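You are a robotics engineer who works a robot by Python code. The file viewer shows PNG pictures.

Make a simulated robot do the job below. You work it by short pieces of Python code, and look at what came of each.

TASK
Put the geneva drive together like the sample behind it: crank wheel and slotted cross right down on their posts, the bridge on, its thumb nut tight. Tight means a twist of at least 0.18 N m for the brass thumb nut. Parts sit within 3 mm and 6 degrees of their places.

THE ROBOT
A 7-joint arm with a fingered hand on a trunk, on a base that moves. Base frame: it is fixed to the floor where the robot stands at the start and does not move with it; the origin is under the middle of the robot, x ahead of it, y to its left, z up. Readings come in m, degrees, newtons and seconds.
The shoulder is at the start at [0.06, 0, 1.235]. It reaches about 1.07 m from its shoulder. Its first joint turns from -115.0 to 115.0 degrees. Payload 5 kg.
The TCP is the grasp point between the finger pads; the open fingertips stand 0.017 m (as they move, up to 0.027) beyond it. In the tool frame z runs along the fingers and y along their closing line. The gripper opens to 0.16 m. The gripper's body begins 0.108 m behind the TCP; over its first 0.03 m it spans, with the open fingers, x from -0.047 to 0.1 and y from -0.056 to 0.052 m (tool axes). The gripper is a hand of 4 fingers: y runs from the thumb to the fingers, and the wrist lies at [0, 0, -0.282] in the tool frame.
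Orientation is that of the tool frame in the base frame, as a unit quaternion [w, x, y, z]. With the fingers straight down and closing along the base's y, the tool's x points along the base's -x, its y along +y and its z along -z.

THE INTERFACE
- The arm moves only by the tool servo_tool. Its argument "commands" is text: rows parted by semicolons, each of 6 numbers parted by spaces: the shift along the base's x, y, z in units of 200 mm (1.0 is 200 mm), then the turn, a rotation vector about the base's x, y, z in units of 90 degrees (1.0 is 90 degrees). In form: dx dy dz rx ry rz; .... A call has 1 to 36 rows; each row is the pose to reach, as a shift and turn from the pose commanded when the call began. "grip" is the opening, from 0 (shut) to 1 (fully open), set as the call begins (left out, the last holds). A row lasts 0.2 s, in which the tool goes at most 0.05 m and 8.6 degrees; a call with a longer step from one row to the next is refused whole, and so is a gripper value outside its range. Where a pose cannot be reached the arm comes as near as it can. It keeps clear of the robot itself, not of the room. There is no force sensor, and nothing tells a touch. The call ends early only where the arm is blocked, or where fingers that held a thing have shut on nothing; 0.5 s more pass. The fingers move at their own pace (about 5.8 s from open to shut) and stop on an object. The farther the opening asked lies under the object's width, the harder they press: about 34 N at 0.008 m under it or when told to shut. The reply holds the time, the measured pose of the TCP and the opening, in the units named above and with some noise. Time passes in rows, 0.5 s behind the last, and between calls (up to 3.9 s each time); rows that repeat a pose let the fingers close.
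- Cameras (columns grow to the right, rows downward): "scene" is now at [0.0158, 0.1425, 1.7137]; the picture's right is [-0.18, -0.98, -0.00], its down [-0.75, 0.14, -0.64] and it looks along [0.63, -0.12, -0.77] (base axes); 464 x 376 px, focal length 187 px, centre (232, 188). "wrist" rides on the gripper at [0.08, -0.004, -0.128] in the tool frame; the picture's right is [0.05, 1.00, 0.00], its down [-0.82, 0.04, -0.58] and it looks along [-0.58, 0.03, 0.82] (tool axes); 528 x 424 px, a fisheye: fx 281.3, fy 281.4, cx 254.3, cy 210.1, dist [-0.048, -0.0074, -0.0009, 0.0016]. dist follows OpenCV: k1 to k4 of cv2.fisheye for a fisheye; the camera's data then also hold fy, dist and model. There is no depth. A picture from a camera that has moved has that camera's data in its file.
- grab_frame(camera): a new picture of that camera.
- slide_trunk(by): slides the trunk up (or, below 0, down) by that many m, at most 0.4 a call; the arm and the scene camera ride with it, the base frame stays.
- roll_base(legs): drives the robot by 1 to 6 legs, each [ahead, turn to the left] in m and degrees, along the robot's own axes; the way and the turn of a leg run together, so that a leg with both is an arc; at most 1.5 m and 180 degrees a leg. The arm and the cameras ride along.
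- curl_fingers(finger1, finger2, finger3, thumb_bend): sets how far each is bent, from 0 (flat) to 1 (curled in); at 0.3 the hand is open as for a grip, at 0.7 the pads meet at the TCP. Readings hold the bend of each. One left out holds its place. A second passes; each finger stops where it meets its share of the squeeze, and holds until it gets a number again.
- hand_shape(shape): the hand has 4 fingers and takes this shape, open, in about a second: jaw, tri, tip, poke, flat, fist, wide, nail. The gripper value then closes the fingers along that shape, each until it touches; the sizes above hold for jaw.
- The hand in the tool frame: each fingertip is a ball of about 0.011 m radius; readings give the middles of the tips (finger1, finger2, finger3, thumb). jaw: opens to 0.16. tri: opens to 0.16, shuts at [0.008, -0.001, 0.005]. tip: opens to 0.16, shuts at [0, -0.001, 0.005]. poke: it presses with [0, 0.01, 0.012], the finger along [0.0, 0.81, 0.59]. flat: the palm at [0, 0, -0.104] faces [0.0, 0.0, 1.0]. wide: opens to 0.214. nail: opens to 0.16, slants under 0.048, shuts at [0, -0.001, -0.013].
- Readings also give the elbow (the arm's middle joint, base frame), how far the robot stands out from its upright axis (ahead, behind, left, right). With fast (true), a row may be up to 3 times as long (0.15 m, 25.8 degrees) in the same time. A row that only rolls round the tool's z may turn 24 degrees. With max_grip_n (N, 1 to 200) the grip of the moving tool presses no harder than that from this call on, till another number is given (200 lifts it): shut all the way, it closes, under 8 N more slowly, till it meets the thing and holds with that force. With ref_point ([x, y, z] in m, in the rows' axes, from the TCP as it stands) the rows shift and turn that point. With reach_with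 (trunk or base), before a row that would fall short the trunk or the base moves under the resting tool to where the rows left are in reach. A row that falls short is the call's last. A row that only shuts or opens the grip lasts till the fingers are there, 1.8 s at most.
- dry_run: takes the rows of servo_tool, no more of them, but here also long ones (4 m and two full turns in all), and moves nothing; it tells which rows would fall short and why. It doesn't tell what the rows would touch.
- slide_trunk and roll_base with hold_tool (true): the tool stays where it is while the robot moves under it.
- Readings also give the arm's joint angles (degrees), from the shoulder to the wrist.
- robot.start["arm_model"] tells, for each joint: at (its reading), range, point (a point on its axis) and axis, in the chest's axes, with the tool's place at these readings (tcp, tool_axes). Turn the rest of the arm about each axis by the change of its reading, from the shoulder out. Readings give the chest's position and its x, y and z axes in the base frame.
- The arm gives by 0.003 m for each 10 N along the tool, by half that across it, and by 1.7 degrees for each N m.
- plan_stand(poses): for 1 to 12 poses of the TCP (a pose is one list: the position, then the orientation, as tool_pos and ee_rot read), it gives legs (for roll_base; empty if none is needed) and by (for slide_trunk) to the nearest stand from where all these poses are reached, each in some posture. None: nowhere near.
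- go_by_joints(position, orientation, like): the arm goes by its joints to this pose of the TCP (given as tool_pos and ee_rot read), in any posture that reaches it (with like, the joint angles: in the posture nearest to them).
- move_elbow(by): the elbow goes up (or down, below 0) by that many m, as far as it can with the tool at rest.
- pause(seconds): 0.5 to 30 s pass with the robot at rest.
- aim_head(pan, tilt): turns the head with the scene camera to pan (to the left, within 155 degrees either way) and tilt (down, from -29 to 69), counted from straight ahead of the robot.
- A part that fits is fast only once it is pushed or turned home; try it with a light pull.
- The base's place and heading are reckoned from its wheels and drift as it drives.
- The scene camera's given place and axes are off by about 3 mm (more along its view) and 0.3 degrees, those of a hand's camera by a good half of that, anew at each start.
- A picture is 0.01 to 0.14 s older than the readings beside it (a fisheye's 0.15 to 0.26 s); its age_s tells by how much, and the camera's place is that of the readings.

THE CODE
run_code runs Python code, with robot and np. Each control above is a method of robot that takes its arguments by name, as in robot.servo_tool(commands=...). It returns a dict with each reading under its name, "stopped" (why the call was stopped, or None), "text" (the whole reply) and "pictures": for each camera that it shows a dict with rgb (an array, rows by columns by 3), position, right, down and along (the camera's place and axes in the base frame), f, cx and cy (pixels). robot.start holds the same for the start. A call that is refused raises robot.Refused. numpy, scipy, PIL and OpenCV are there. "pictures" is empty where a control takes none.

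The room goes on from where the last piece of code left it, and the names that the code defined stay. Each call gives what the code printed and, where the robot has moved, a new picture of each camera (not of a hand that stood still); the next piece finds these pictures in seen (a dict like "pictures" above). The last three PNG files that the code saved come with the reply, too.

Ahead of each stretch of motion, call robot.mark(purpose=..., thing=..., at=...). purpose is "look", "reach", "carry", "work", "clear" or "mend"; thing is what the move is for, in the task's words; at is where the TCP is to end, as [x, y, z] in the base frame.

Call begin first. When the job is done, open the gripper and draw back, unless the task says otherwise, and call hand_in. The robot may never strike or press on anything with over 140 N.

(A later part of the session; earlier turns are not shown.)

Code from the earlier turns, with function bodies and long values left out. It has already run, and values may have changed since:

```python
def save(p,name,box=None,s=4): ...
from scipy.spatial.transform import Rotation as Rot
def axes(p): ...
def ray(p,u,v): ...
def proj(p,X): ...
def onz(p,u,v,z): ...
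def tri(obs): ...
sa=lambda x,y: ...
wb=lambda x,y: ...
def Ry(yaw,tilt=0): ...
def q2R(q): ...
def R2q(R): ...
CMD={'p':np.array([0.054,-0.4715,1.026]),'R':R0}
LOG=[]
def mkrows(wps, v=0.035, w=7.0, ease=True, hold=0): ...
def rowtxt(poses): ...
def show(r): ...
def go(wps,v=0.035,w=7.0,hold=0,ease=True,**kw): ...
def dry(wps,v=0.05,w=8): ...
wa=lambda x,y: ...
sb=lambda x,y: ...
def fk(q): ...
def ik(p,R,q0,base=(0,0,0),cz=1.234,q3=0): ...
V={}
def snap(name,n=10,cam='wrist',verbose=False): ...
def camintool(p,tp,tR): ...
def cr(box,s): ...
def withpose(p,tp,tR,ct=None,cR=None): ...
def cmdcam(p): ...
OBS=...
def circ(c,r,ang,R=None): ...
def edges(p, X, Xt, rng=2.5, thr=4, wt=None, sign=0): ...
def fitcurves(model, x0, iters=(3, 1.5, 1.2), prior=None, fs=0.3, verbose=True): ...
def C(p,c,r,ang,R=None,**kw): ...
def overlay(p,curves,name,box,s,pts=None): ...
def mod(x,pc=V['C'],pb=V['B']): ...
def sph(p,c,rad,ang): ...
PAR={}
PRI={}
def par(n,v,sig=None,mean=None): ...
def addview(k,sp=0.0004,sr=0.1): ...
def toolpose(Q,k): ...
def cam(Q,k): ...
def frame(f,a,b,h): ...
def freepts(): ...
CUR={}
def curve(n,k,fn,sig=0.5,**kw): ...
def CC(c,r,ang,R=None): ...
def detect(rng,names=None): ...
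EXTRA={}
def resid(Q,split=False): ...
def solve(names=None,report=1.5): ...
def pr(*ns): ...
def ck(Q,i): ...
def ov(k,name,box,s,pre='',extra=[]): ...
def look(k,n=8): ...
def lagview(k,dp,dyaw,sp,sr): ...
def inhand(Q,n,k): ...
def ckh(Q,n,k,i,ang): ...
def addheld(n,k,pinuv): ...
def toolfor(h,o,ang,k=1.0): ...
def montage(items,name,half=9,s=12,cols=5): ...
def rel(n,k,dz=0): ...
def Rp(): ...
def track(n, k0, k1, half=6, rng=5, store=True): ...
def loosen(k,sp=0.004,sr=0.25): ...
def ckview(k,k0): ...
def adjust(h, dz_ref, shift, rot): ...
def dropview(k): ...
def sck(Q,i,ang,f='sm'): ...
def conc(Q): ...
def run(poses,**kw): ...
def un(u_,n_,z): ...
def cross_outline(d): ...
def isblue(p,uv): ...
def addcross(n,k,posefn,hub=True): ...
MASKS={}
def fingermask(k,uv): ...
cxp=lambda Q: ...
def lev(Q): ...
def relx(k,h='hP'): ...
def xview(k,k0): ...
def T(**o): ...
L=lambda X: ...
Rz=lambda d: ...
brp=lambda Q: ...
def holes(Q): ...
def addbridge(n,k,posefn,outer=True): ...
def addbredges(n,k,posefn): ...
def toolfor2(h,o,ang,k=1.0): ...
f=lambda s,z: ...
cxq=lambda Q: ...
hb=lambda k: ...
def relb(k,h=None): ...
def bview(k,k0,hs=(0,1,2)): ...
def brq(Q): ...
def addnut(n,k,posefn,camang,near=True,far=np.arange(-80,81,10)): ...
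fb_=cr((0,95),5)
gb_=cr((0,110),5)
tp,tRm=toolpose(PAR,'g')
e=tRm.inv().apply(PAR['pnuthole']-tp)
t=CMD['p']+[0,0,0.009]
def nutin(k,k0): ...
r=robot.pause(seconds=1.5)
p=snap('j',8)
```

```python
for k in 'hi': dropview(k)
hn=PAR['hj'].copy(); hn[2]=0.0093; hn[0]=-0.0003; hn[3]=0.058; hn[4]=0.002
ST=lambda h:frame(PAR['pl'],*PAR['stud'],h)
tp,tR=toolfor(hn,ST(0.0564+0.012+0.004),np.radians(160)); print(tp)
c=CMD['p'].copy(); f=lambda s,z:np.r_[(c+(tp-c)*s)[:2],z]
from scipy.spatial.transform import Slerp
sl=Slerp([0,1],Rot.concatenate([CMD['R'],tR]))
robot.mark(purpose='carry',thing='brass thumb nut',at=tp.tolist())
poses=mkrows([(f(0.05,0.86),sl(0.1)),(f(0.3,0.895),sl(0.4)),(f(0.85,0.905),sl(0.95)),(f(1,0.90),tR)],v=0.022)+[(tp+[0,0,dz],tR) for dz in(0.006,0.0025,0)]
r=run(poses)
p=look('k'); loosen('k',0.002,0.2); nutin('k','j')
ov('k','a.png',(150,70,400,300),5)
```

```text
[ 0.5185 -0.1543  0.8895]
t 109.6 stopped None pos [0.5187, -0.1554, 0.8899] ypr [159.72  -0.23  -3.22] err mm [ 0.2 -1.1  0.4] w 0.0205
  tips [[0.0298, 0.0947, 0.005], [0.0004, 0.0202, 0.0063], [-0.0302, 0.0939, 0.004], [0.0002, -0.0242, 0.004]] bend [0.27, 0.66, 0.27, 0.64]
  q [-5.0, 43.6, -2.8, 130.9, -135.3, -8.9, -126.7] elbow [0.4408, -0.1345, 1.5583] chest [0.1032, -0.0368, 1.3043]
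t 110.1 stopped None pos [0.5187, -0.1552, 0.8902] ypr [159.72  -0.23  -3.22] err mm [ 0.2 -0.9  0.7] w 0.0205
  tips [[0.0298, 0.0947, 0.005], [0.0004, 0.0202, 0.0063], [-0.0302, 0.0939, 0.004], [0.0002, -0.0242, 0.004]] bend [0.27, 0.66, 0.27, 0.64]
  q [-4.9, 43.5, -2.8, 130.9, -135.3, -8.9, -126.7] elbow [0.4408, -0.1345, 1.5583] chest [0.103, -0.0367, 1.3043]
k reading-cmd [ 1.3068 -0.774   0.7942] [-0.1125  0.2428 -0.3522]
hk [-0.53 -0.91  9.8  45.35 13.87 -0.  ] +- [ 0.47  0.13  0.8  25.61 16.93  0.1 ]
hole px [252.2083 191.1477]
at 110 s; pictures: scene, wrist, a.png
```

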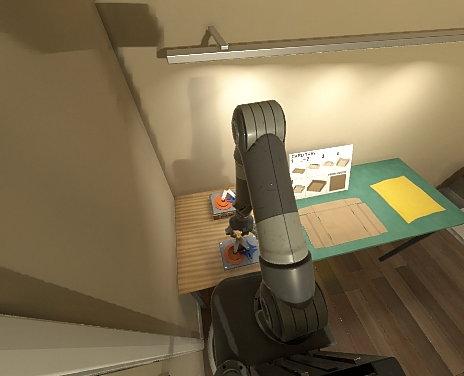

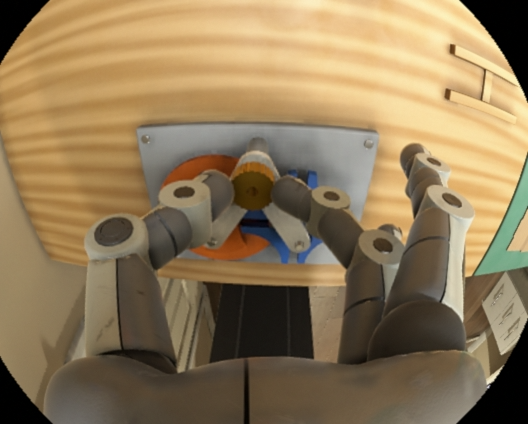

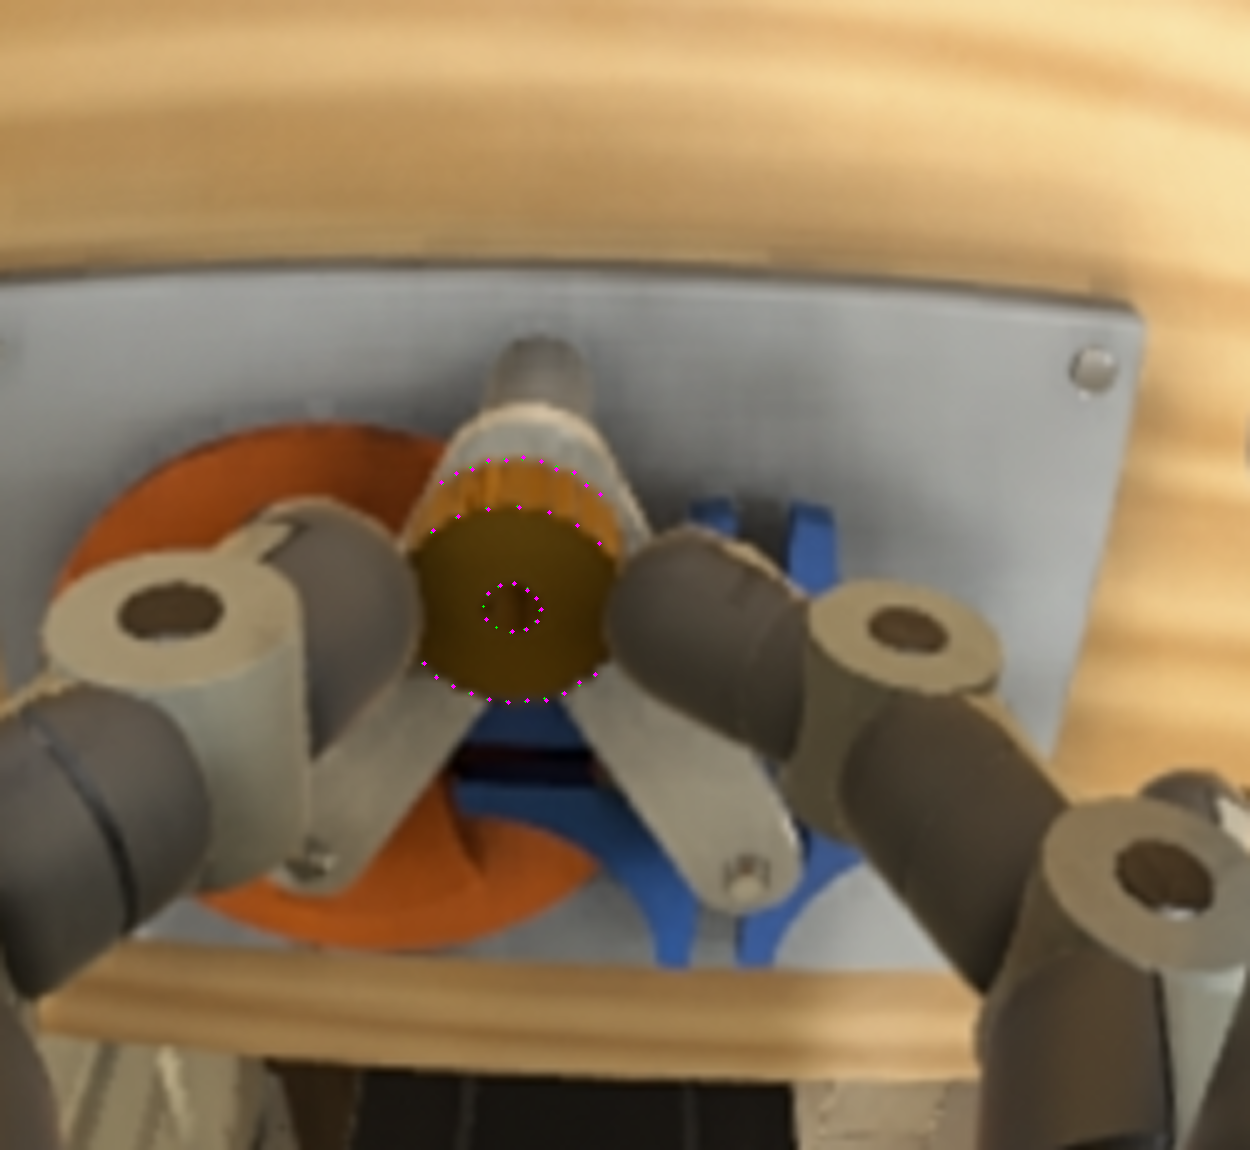

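```python
ka=cr((150,70),5)
save(V['k'],'b.png',(125,112,175,162),14)
OBS['scrBR']['k']=ka(1093,371); OBS['postX']['k']=ka(743,885); OBS['cornBR']['k']=ka(1148,315)
OBS['scrBL']['k']=(145.3,139.5)
def platecurves(k):
    curve('pck0'+k,k,lambda Q:sck(Q,0,np.r_[np.arange(135,215,6)],'pl'))
    def f(i,j,ang):
        def fn(Q): o,R=brq(Q); return CC(o+R.apply(holes(Q)[i]),Q['brd'][j],ang,R)
        return fn
    curve('pbr'+k+'o1',k,f(1,0,np.arange(215,345,15)))
platecurves('k')
EXTRA['nutk']=lambda Q:np.r_[(Q['hk'][2]-Q['hj'][2])/0.0003,(Q['hj'][2]-0.0093)/0.0004]
solve(['vk'],0); detect(1.5,['pck0k','pbrk']); solve(); pr('hk','vk')
def reln(k,h=None):
    o,R=inhand(PAR,h or 'h'+k,k); a=Rp().inv().apply(o-R.apply([0,0,0.012])-ST(0)); top=Rp().inv().apply(o-ST(0)); z=Rp().inv().apply(R.apply([0,0,1]))
    print(k,'nut bottom vs stud',np.round(a*1000,2),'top',np.round(top*1000,2),'axis lean deg',np.round(np.degrees(z[:2]),2),'true-cmd',np.round(Rp().inv().apply(toolpose(PAR,k)[0]-V[k]['cp'])*1000,2)); return a,z
a,z=reln('k')
ov('k','a.png',(130,90,400,290),4.6,extra=[circ(ST(0.0442),0.0121,np.arange(-100,80,6))])
montage([(n_,'k') for n_ in('scrBL','scrBR','postX','postC','cornBL')],'c.png')
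```

```text
cost 246.0 2305 {'postC:B': 2.0, 'scrBR:a': 1.6, 'scrBL:e': 1.7, 'cornBL:L': 1.8, 'cornBL:Q': 1.7, 'cornBR:L': 1.7, 'scrFR:U': 1.8, 'cornFR:U': 1.8, 'cornFL:L': 2.0, 'scornFL:D': 1.9}
hk [-0.31 -0.92  9.38 45.69 15.72 -0.  ] +- [ 0.49  0.35  0.45 25.58 18.97  0.1 ]
vk [ 0.27 -0.06  0.14  2.37  2.35 -4.26] +- [0.62 0.61 0.46 2.81 2.89 2.3 ]
k nut bottom vs stud [ 0.05  1.09 60.81] top [ 0.19  0.98 72.81] axis lean deg [ 0.66 -0.55] true-cmd [0.15 1.01 0.54]
at 110 s; pictures: b.png, a.png, c.png
```

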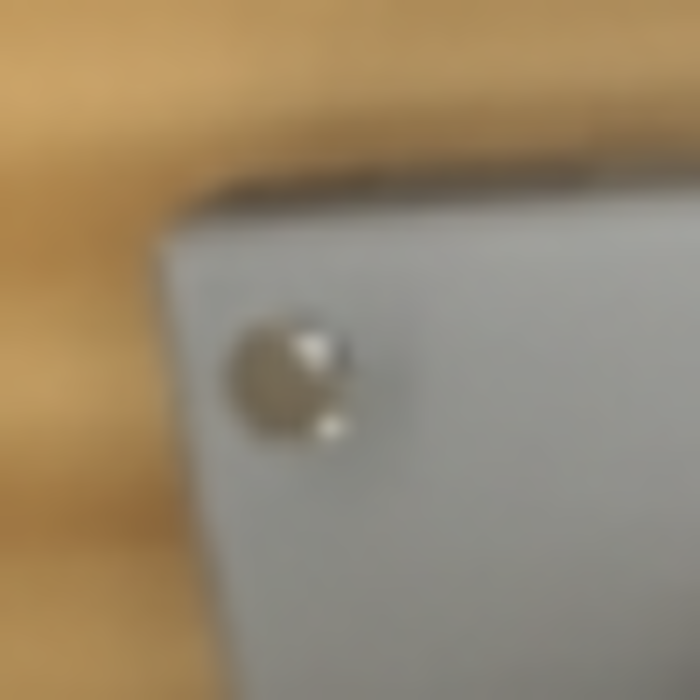

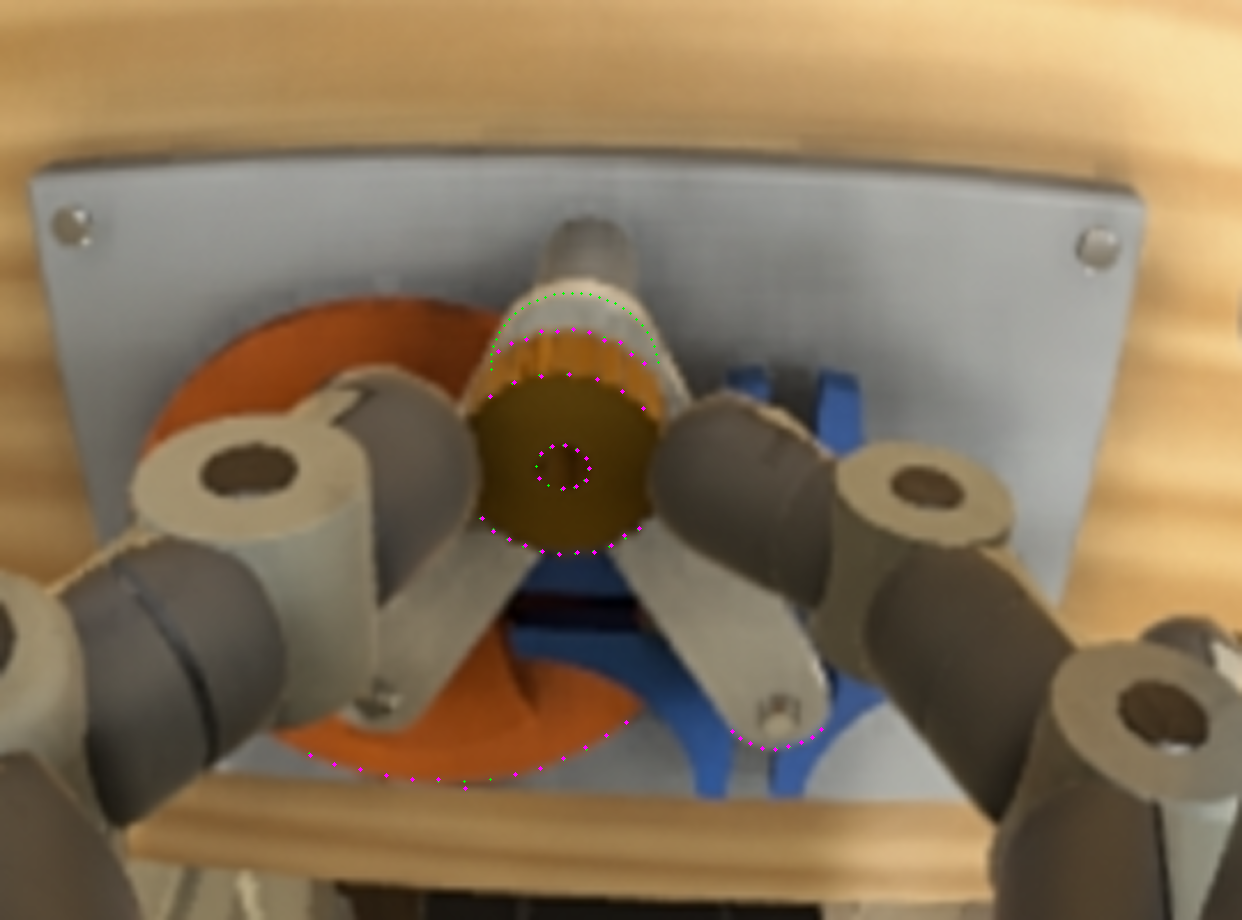

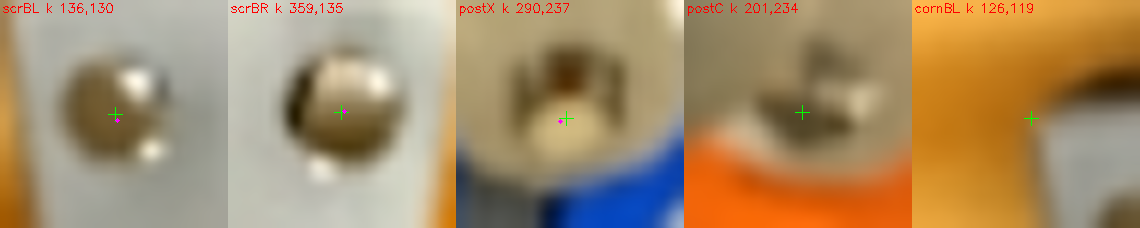

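```python
OBS['scrBL']['k']=(145.0,138.8); OBS['cornBL']['k']=(135.6,127.8); OBS['postX']['k']=(298.7,246.9); solve(['vk','hk'],0); a,z=reln('k')
t=CMD['p']+Rp().apply([-a[0],-a[1],0.0572-a[2]]); tR=CMD['R']
robot.mark(purpose='carry',thing='brass thumb nut',at=t.tolist())
r=go([(t,tR)],v=0.002)
def nview(k,k0):
    p=look(k); loosen(k,0.003,0.15); PRI['v'+k][0][3:]=(toolpose(PAR,k0)[1]*V[k0]['cR'].inv()*V[k]['cR']*V[k]['R0'].inv()).as_rotvec(); PAR['v'+k]=PAR['v'+k0].copy()
    for n in('scrBL','scrBR','cornBL','cornBR','postX'):
        if k0 in OBS[n]: track(n,k0,k)
    platecurves(k); solve(['v'+k],0); detect(1.5,['pck0'+k,'pbr'+k]); solve(['v'+k],0)
    nutin(k,k0); ov(k,'a.png',(170,120,340,270),7)
    return reln(k)
a,z=nview('l','k')
```

```text
k nut bottom vs stud [-0.12  0.7  60.53] top [ 0.01  0.58 72.53] axis lean deg [ 0.61 -0.6 ] true-cmd [-0.04  0.61  0.26]
t 110.8 stopped None pos [0.519, -0.1533, 0.8865] ypr [159.72  -0.23  -3.22] err mm [1.2 0.9 0.3] w 0.0205
  tips [[0.0298, 0.0947, 0.005], [0.0004, 0.0202, 0.0063], [-0.0302, 0.0939, 0.004], [0.0002, -0.0242, 0.004]] bend [0.27, 0.65, 0.27, 0.64]
  q [-4.4, 44.0, -2.2, 131.0, -135.3, -8.1, -127.1] elbow [0.4434, -0.1376, 1.5569] chest [0.1031, -0.0368, 1.3043]
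t 111.3 stopped None pos [0.5189, -0.1535, 0.8866] ypr [159.73  -0.25  -3.33] err mm [1.1 0.7 0.4] w 0.0207
  tips [[0.0298, 0.0947, 0.005], [-0.0002, 0.0195, 0.0061], [-0.0302, 0.0939, 0.004], [0.0002, -0.0235, 0.0042]] bend [0.27, 0.65, 0.27, 0.64]
  q [-4.4, 44.0, -2.2, 131.0, -135.3, -8.2, -127.1] elbow [0.4434, -0.1376, 1.5569] chest [0.103, -0.0367, 1.3043]
l reading-cmd [-0.2842  1.0708  2.2545] [-0.0586  0.2467 -0.371 ]
  track scrBL [0.1 0.7] 0.96
  track scrBR [0.  0.7] 0.92
  track cornBL [-0.1  0.7] 0.99
  track cornBR [0.1 0.7] 0.99
  track postX [-0.5  1.8] 0.79
hl [-0.07 -0.45  8.93 16.35 10.89 -0.  ] +- [ 0.46  0.12  0.8  26.03 17.04  0.1 ]
hole px [252.6691 191.2897]
l nut bottom vs stud [-0.39 -0.24 58.1 ] top [ 0.11 -0.31 70.08] axis lean deg [ 2.39 -0.34] true-cmd [-0.55  0.21  0.72]
at 111 s; pictures: scene, wrist, a.png
```

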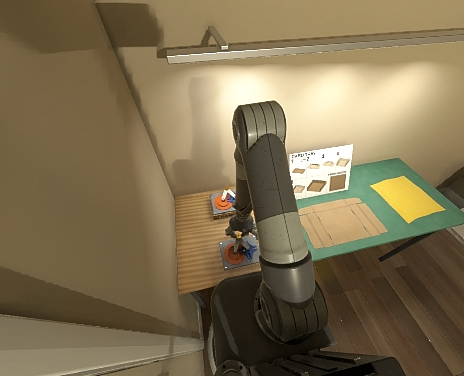

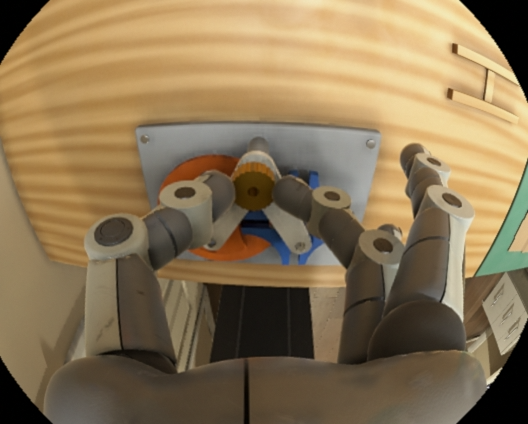

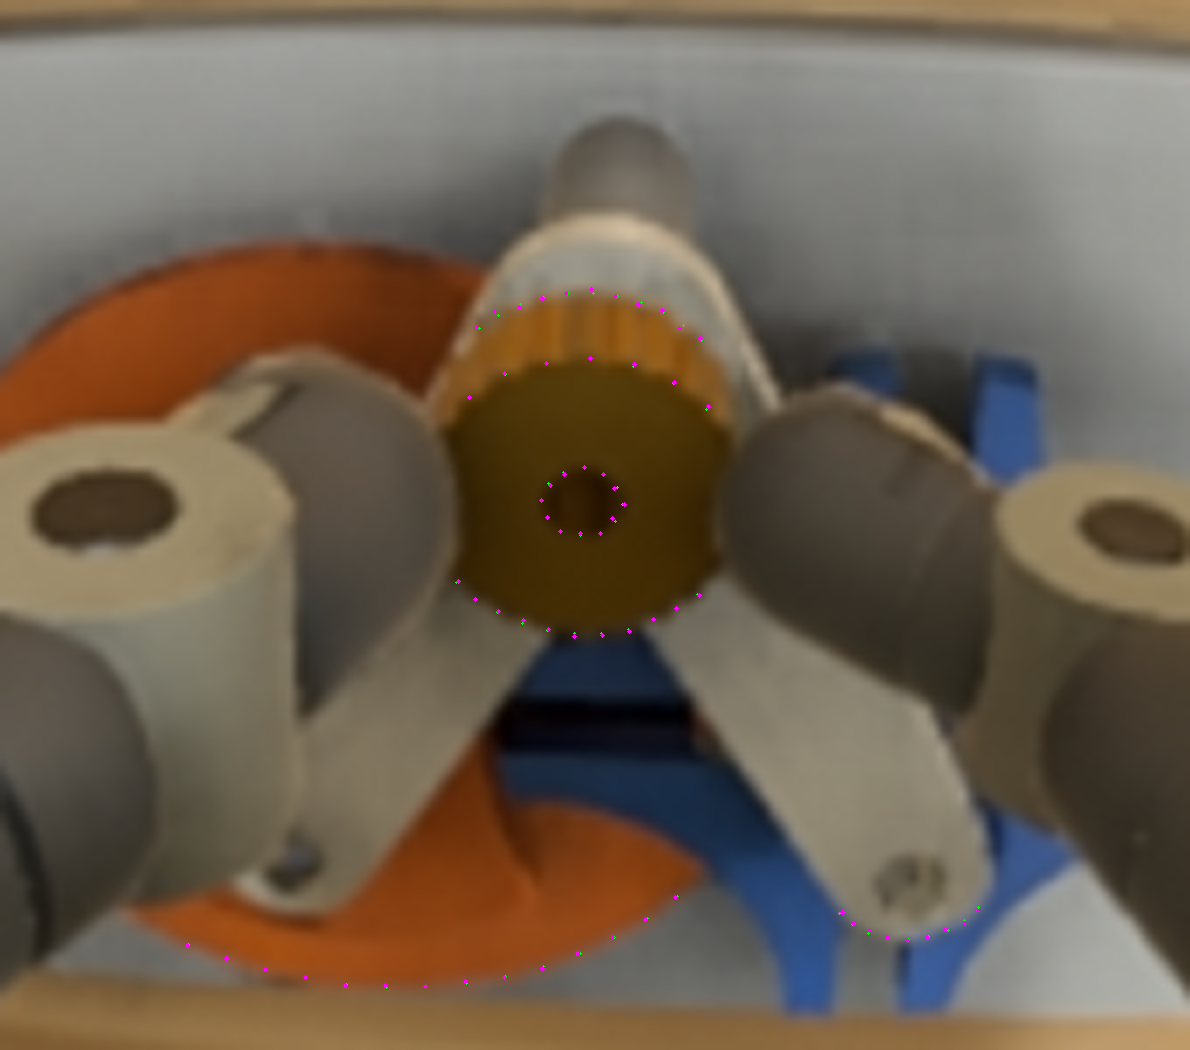

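```python
t,tR=adjust(PAR['hl'],-0.012,[-a[0],-a[1],0],[0,-1.9,0])
robot.mark(purpose='carry',thing='brass thumb nut',at=(t-[0,0,0.005]).tolist())
r=go([(t-[0,0,0.0005],tR),(t-[0,0,0.005],tR)],v=0.0015,w=1.5)
a,z=nview('m','l')
```

```text
t 112.9 stopped None pos [0.5179, -0.1541, 0.882] ypr [160.07   0.23  -1.32] err mm [-0.2 -0.1  0.8] w 0.0208
  tips [[0.0298, 0.0947, 0.005], [-0.0002, 0.0195, 0.0061], [-0.0302, 0.0939, 0.004], [0.0002, -0.0235, 0.0042]] bend [0.27, 0.65, 0.27, 0.64]
  q [-7.2, 44.7, -3.5, 131.0, -135.4, -6.4, -126.5] elbow [0.4485, -0.1257, 1.5517] chest [0.1031, -0.0365, 1.3043]
t 113.4 stopped None pos [0.518, -0.1542, 0.882] ypr [160.07   0.23  -1.32] err mm [-0.1 -0.2  0.8] w 0.0208
  tips [[0.0298, 0.0947, 0.005], [-0.0002, 0.0195, 0.0061], [-0.0302, 0.0939, 0.004], [0.0002, -0.0235, 0.0042]] bend [0.27, 0.65, 0.27, 0.64]
  q [-7.2, 44.7, -3.5, 131.0, -135.4, -6.4, -126.5] elbow [0.4485, -0.1257, 1.5517] chest [0.1031, -0.0367, 1.3043]
m reading-cmd [ 0.3427 -0.0765  2.6374] [-0.1667 -0.204  -0.0329]
  track scrBL [-0.3 -1.1] 0.91
  track scrBR [ 0.  -0.8] 0.94
  track cornBL [-0.3 -1.1] 0.99
  track cornBR [ 0.  -0.7] 0.99
  track postX [-0.2  0. ] 0.79
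hm [-0.33 -0.28  9.31  8.39 31.02 -0.  ] +- [ 0.48  0.12  0.83 26.65 17.28  0.1 ]
hole px [252.94   191.3388]
m nut bottom vs stud [ 0.78 -0.34 52.63] top [ 0.99 -0.71 64.62] axis lean deg [ 0.98 -1.76] true-cmd [ 0.2  -0.19  0.66]
at 113 s; pictures: scene, wrist, a.png
```

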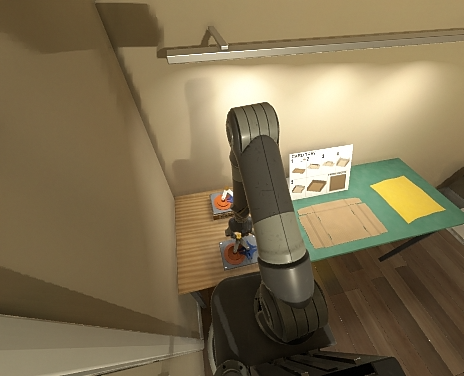

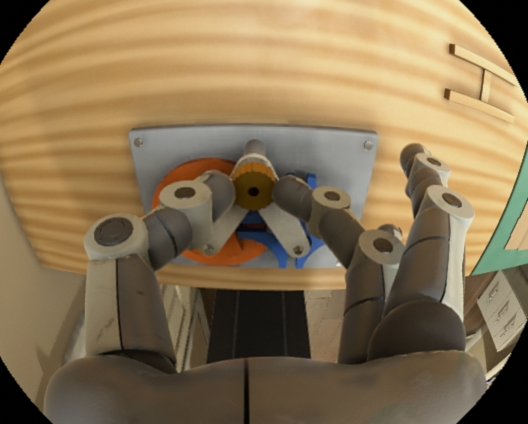

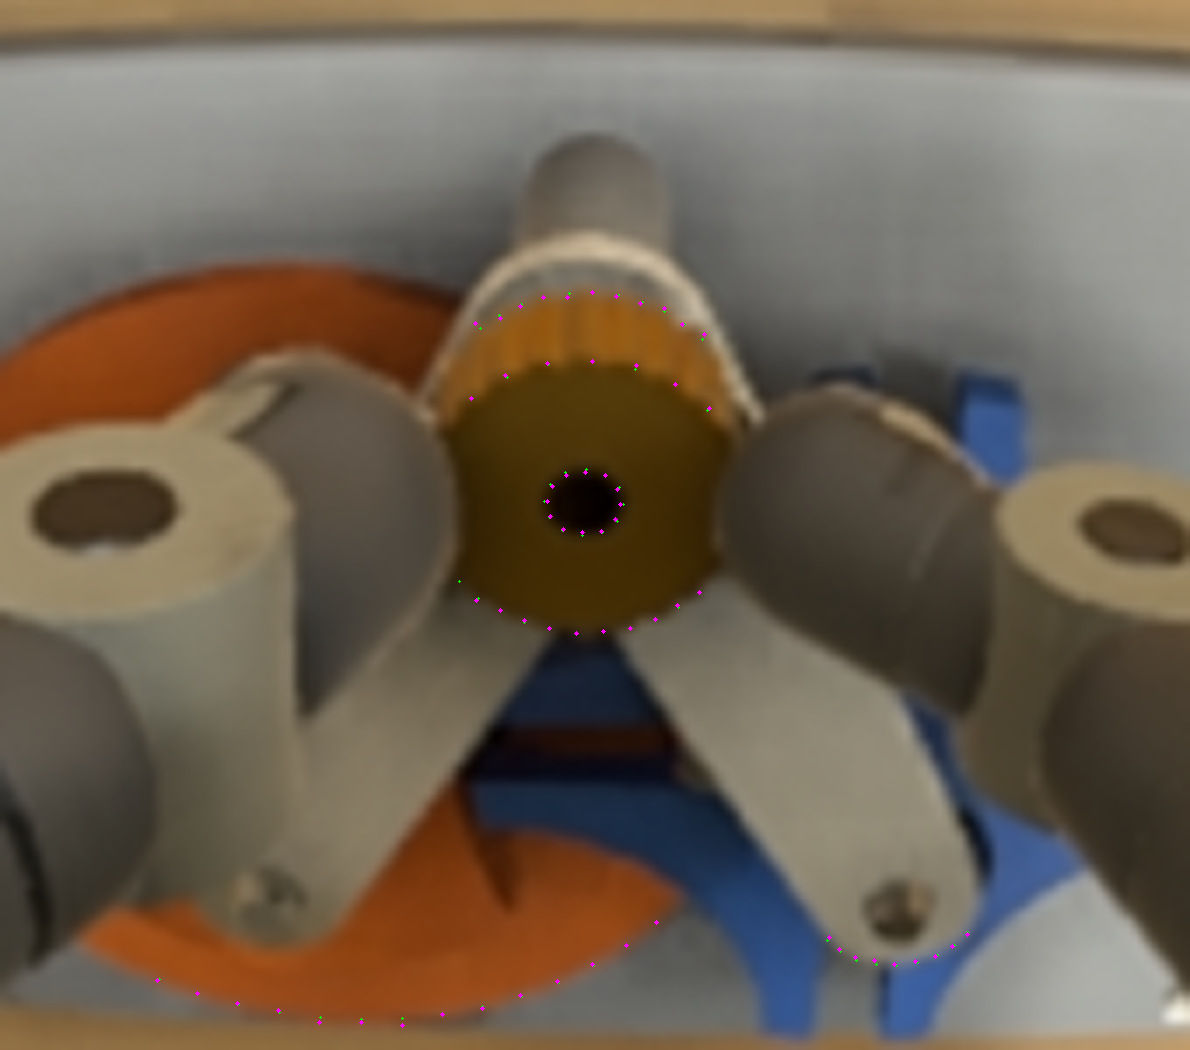

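```python
tR=Ry(160)
hn=np.array([-0.0003,-0.0004,0.0093])
off=toolpose(PAR,'m')[0]-CMD['p']
t=ST(0.0646-0.0035)-tR.apply(hn)-off
robot.mark(purpose='work',thing='brass thumb nut',at=t.tolist())
r=go([(t+[0,0,0.0028],tR),(t,tR)],v=0.0015,w=1.5)
a,z=nview('n','m')
```

```text
t 114.6 stopped None pos [0.5178, -0.1535, 0.8796] ypr [159.96  -0.02  -0.11] err mm [-1.3 -0.4  1.9] w 0.0198
  tips [[0.0293, 0.0957, 0.0037], [-0.0001, 0.0187, 0.0059], [-0.0302, 0.0949, 0.0038], [-0.0005, -0.0215, 0.0028]] bend [0.27, 0.66, 0.27, 0.65]
  q [-10.5, 45.3, -5.9, 130.3, -134.9, -7.2, -124.8] elbow [0.456, -0.1102, 1.5525] chest [0.1028, -0.0369, 1.3044]
t 115.1 stopped None pos [0.5178, -0.1534, 0.8796] ypr [159.96  -0.02  -0.11] err mm [-1.3 -0.3  1.9] w 0.0198
  tips [[0.0304, 0.1071, -0.0018], [-0.0001, 0.0187, 0.0059], [-0.0296, 0.1069, -0.0021], [-0.0005, -0.0215, 0.0028]] bend [0.17, 0.66, 0.17, 0.65]
  q [-10.5, 45.3, -5.8, 130.3, -134.9, -7.2, -124.8] elbow [0.456, -0.1102, 1.5525] chest [0.1027, -0.0368, 1.3043]
n reading-cmd [ 0.7658 -0.7867  3.2056] [ 0.0808 -0.0357 -0.05  ]
  track scrBL [ 0.6 -0.3] 0.91
  track scrBR [-0.3  0.1] 0.91
  track cornBL [ 1.  -0.1] 0.98
  track cornBR [-0.7 -0.1] 0.97
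  track postX [-0.5 -0.9] 0.92
hn [  0.78  -1.69   8.22 125.04  47.88  -0.  ] +- [ 0.51  0.12  0.88 31.49 17.62  0.1 ]
hole px [250.6017 190.5458]
n nut bottom vs stud [ 0.44  2.21 51.89] top [-1.02  1.71 63.79] axis lean deg [-6.99 -2.36] true-cmd [0.46 0.39 2.26]
at 115 s; pictures: scene, wrist, a.png
```

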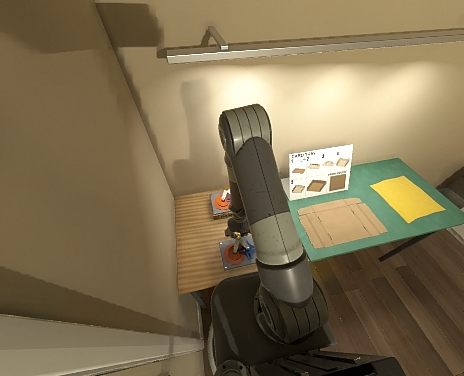

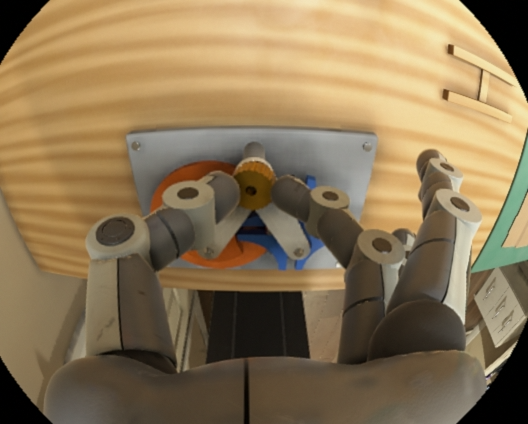

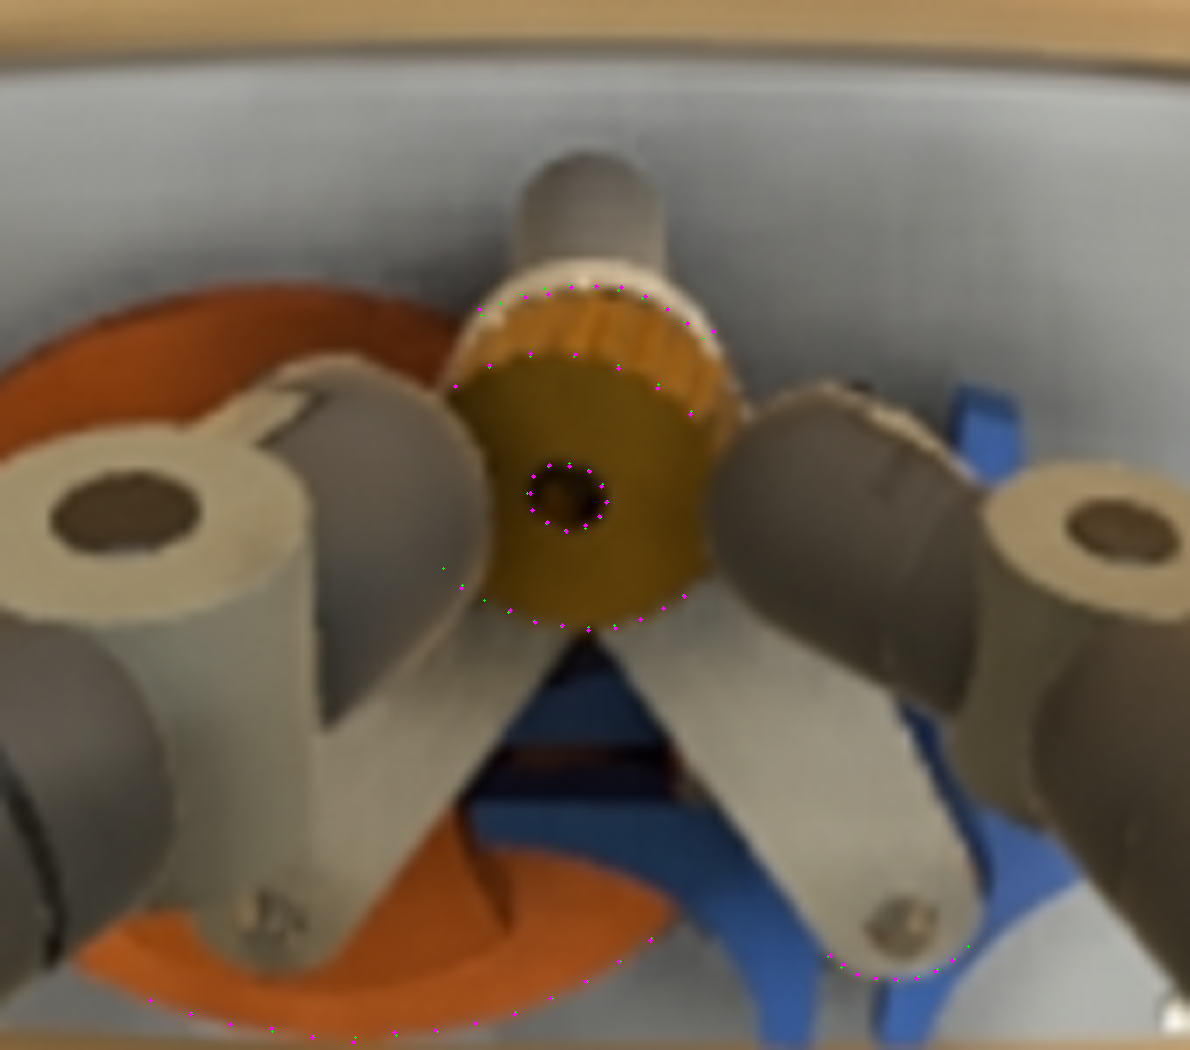

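```python
t=CMD['p']+[0,0,0.0012]
robot.mark(purpose='mend',thing='brass thumb nut',at=t.tolist())
r=go([(t,CMD['R'])],grip=0.225,hold=1)
def sview(k,k0,h0,feats=('scrBL','scrBR','cornBL','cornBR','postX'),camang=340):
    p=look(k); loosen(k,0.003,0.15); PAR['v'+k]=PAR['v'+k0].copy()
    for n in feats:
        if k0 in OBS[n]: track(n,k0,k)
    platecurves(k); solve(['v'+k],0); detect(1.5,['pck0'+k,'pbr'+k]); solve(['v'+k],0)
    par('s'+k,[0,0,h0,0,0],[.0005,.0005,.01,.1,.1])
    fn=lambda Q:(frame(Q['pl'],Q['stud'][0]+Q['s'+k][0],Q['stud'][1]+Q['s'+k][1],Q['s'+k][2]),Rot.from_rotvec(Rp().apply([*Q['s'+k][3:],0])))
    addnut('s'+k,k,fn,camang,far=np.arange(-80,81,10))
    for rng in(3,2,1.5): detect(rng,['s'+k+k]); solve(['s'+k],0)
    pr('s'+k); tp,tRm=toolpose(PAR,k); print('nut top in tool',tRm.inv().apply(fn(PAR)[0]-tp),'true-cmd',Rp().inv().apply(tp-CMD['p']))
    ov(k,'a.png',(170,120,340,270),7)
sview('o','n',0.0625)
```

```text
t 116.0 stopped None pos [0.5179, -0.1533, 0.8795] ypr [159.96  -0.13  -0.09] err mm [-1.2 -0.2  0.6] w 0.0327
  tips [[0.0303, 0.1125, -0.0038], [0.0004, 0.026, 0.0074], [-0.0294, 0.1121, -0.0041], [0.0001, -0.0285, 0.0027]] bend [0.13, 0.62, 0.13, 0.61]
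  q [-10.6, 45.3, -6.0, 130.3, -134.9, -7.3, -124.7] elbow [0.456, -0.1102, 1.5525] chest [0.1031, -0.0367, 1.3042]
t 116.5 stopped None pos [0.5178, -0.1534, 0.8795] ypr [159.96  -0.11   0.02] err mm [-1.3 -0.3  0.6] w 0.0349
  tips [[0.0299, 0.1245, -0.0136], [0.0004, 0.0284, 0.0066], [-0.0302, 0.1205, -0.0116], [-0.0007, -0.031, 0.0037]] bend [0.02, 0.61, 0.04, 0.61]
  q [-10.7, 45.3, -6.0, 130.3, -134.9, -7.3, -124.7] elbow [0.4568, -0.1098, 1.5496] chest [0.103, -0.0367, 1.3043]
o reading-cmd [ 0.7876 -0.7375  1.8838] [ 0.0372  0.0365 -0.0098]
  track scrBL [-0.1  0.6] 0.93
  track scrBR [0.4 0.5] 0.95
  track cornBL [-0.4  0.3] 1.0
  track cornBR [0.4 0.2] 0.98
  track postX [0.1 0.6] 0.98
so [ 0.34  0.28 60.84 28.7  -1.03] +- [ 0.11  0.37  0.64 18.57 27.98]
nut top in tool [-0.0008  0.      0.0112] true-cmd [0.0002 0.0006 0.0011]
at 116 s; pictures: scene, wrist, a.png
```

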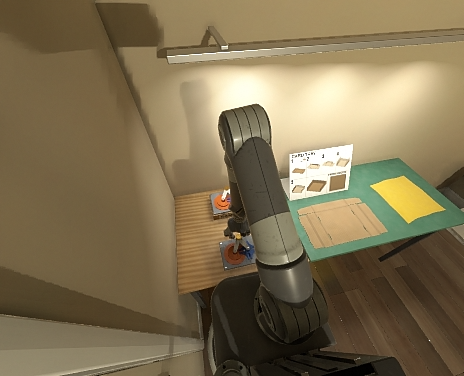

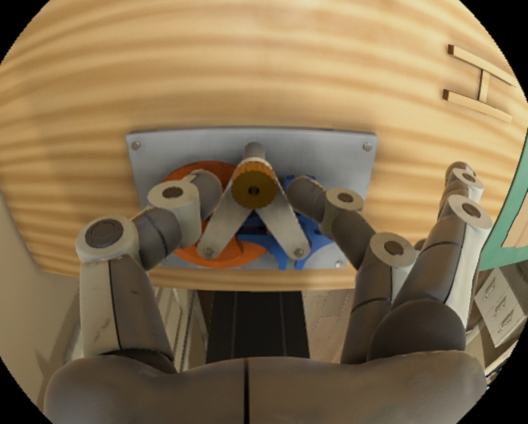

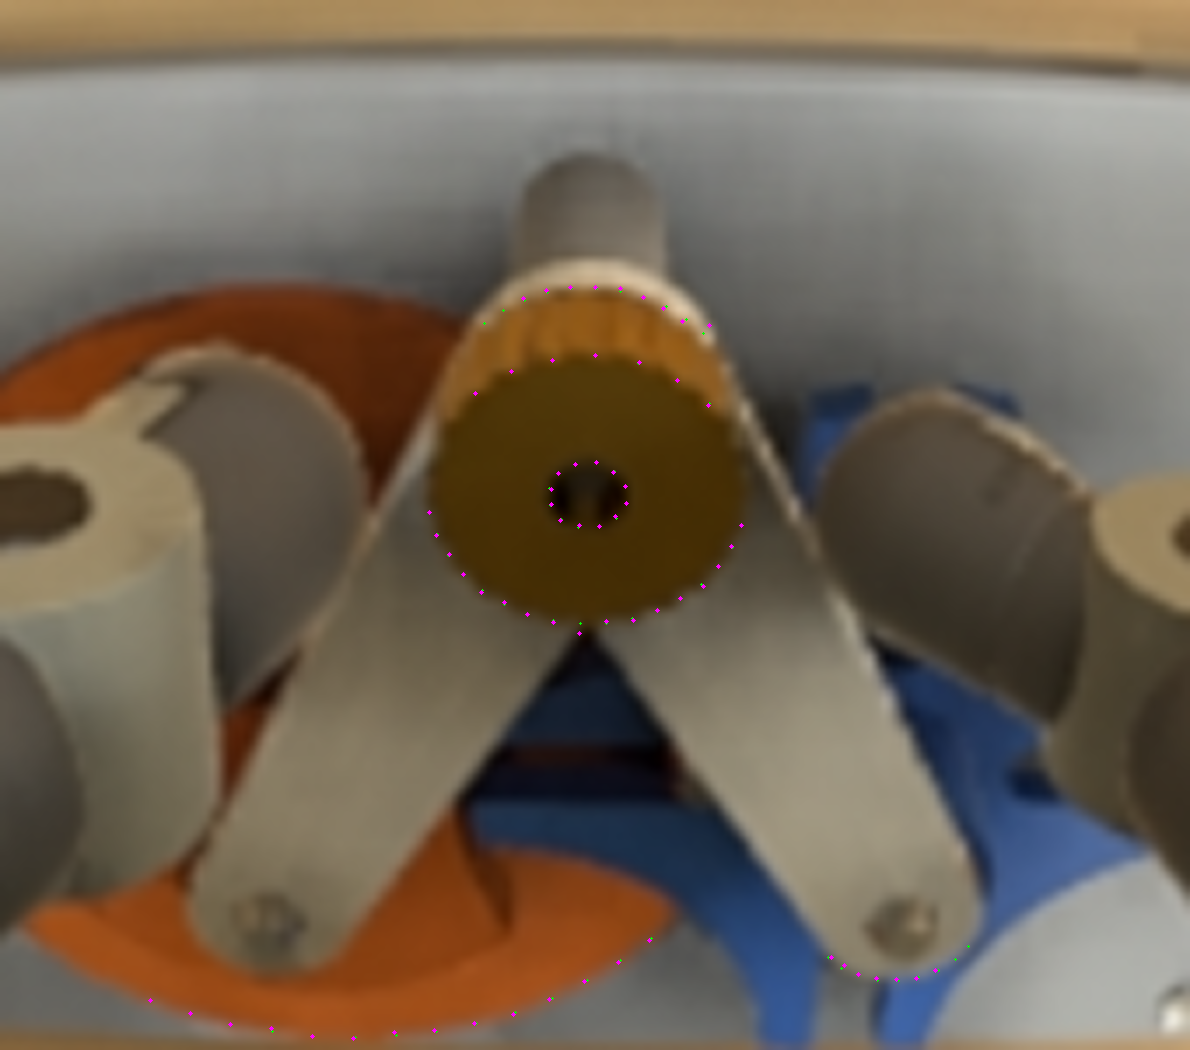

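```python
def rollrows(total,step=20):
    n=int(np.ceil(abs(total)/step)); w=np.r_[0.5,np.ones(n-1),0.5]; return np.cumsum(w)/w.sum()*total
def rolltxt(angs,shift=None):
    return '; '.join('%.5f %.5f %.5f 0 0 %.5f'%(*(np.zeros(3) if shift is None else shift[i]/0.2),a/90) for i,a in enumerate(angs))
for tot in(-300,-360,-420,-480,40,70):
    print(tot,robot.dry_run(commands=rolltxt(rollrows(tot)))['text'].split('\n')[0])
```

```text
-300 every row is in reach
-360 would fall short: row 17, 18, 19 (row 17: joint 7 at its end (1 is at the shoulder); short by 0.0 m and 5.0 degrees; another posture of the arm reaches the last pose; with reach_with the robot looks for a place from which the rows are in reach)
Traceback (most recent call last):
  File "code81", line 7, in <module>
    print(tot,robot.dry_run(commands=rolltxt(rollrows(tot)))['text'].split('\n')[0])
              ~~~~~~~~~~~~~^^^^^^^^^^^^^^^^^^^^^^^^^^^^^^^^^
Refused: -4.55556 is not a number from -4.44444 to 4.44444
at 116 s; pictures: scene, wrist
```

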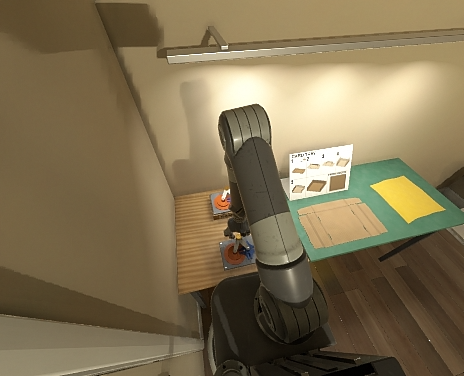

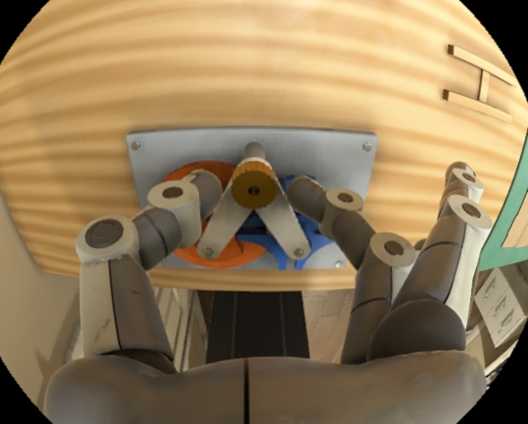

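```python
off=toolpose(PAR,'o')[0]-CMD['p']
PZ=ST(0.0672)-off*[0.7,0.7,0.6]
robot.mark(purpose='reach',thing='brass thumb nut',at=PZ.tolist())
r=go([(PZ,Ry(160))],v=0.003)
r=go([(PZ,Ry(160))],grip=0,max_grip_n=10)
YAW=160
def roll(total,step=20,dz=0,**kw):
    global YAW
    angs=rollrows(total,step); sh=np.outer(angs/total,[0,0,dz])
    r=robot.servo_tool(commands=rolltxt(angs,sh),**kw)
    CMD['R']=Rz(total)*CMD['R']; CMD['p']=CMD['p']+[0,0,dz]; YAW+=total; LOG.append(r); show(r); print('  yaw cmd',YAW)
    if r['stopped']: print(r['text'])
    return r
p=snap('p',4); save(p,'b.png',(170,120,340,270),5)
robot.mark(purpose='work',thing='brass thumb nut',at=PZ.tolist())
try: r=roll(-280,15,dz=-0.0008)
except robot.Refused as e_:
    print(e_); r=roll(-280,15)
p=look('q'); loosen('q',0.003,0.15)
save(p,'a.png',(130,60,400,300),4.6)
```

```text
t 117.3 stopped None pos [0.5174, -0.1516, 0.8765] ypr [159.96  -0.11   0.02] err mm [-1.   0.9  2. ] w 0.035
  tips [[0.0299, 0.1247, -0.0151], [0.0004, 0.0284, 0.0066], [-0.0305, 0.125, -0.0157], [-0.0007, -0.031, 0.0037]] bend [0.01, 0.61, 0.02, 0.61]
  q [-10.1, 45.9, -5.1, 130.4, -135.0, -6.3, -125.2] elbow [0.4599, -0.1097, 1.5463] chest [0.103, -0.0366, 1.3043]
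t 118.8 stopped None pos [0.5176, -0.1538, 0.8761] ypr [159.96  -0.11   0.02] err mm [-0.8 -1.3  1.6] w 0.0209
  tips [[0.0302, 0.1121, -0.0037], [-0.0009, 0.0211, 0.0059], [-0.03, 0.1112, -0.0039], [-0.0002, -0.0228, 0.0044]] bend [0.13, 0.65, 0.13, 0.64]
  q [-10.0, 45.9, -5.1, 130.3, -135.0, -6.2, -125.2] elbow [0.4599, -0.1097, 1.5463] chest [0.103, -0.0369, 1.3043]
t 123.3 stopped None pos [0.5171, -0.1544, 0.8747] ypr [-120.25    0.14    0.21] err mm [-1.3 -1.9  1. ] w 0.0224
  tips [[0.0303, 0.0951, 0.0052], [-0.0009, 0.0211, 0.0059], [-0.0303, 0.0995, 0.0036], [0.0006, -0.0236, 0.003]] bend [0.27, 0.65, 0.23, 0.64]
  q [-29.4, 50.1, -24.9, 130.3, -90.8, -22.0, 125.4] elbow [0.4752, -0.0206, 1.5279] chest [0.103, -0.0369, 1.3043]
  yaw cmd -120
t 123.8 stopped None pos [0.5171, -0.1543, 0.8747] ypr [-120.1     0.3     0.17] err mm [-1.3 -1.8  1. ] w 0.0224
  tips [[0.0303, 0.0951, 0.0052], [-0.0009, 0.0211, 0.0059], [-0.0303, 0.0995, 0.0036], [0.0006, -0.0236, 0.003]] bend [0.27, 0.65, 0.23, 0.64]
  q [-29.3, 50.0, -24.9, 130.3, -90.8, -22.0, 125.3] elbow [0.4752, -0.0206, 1.5279] chest [0.1029, -0.037, 1.3043]
q reading-cmd [ 0.609  -0.8015  0.9716] [-0.0392 -0.3014 -0.1866]
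at 124 s; pictures: scene, wrist, b.png, a.png
```

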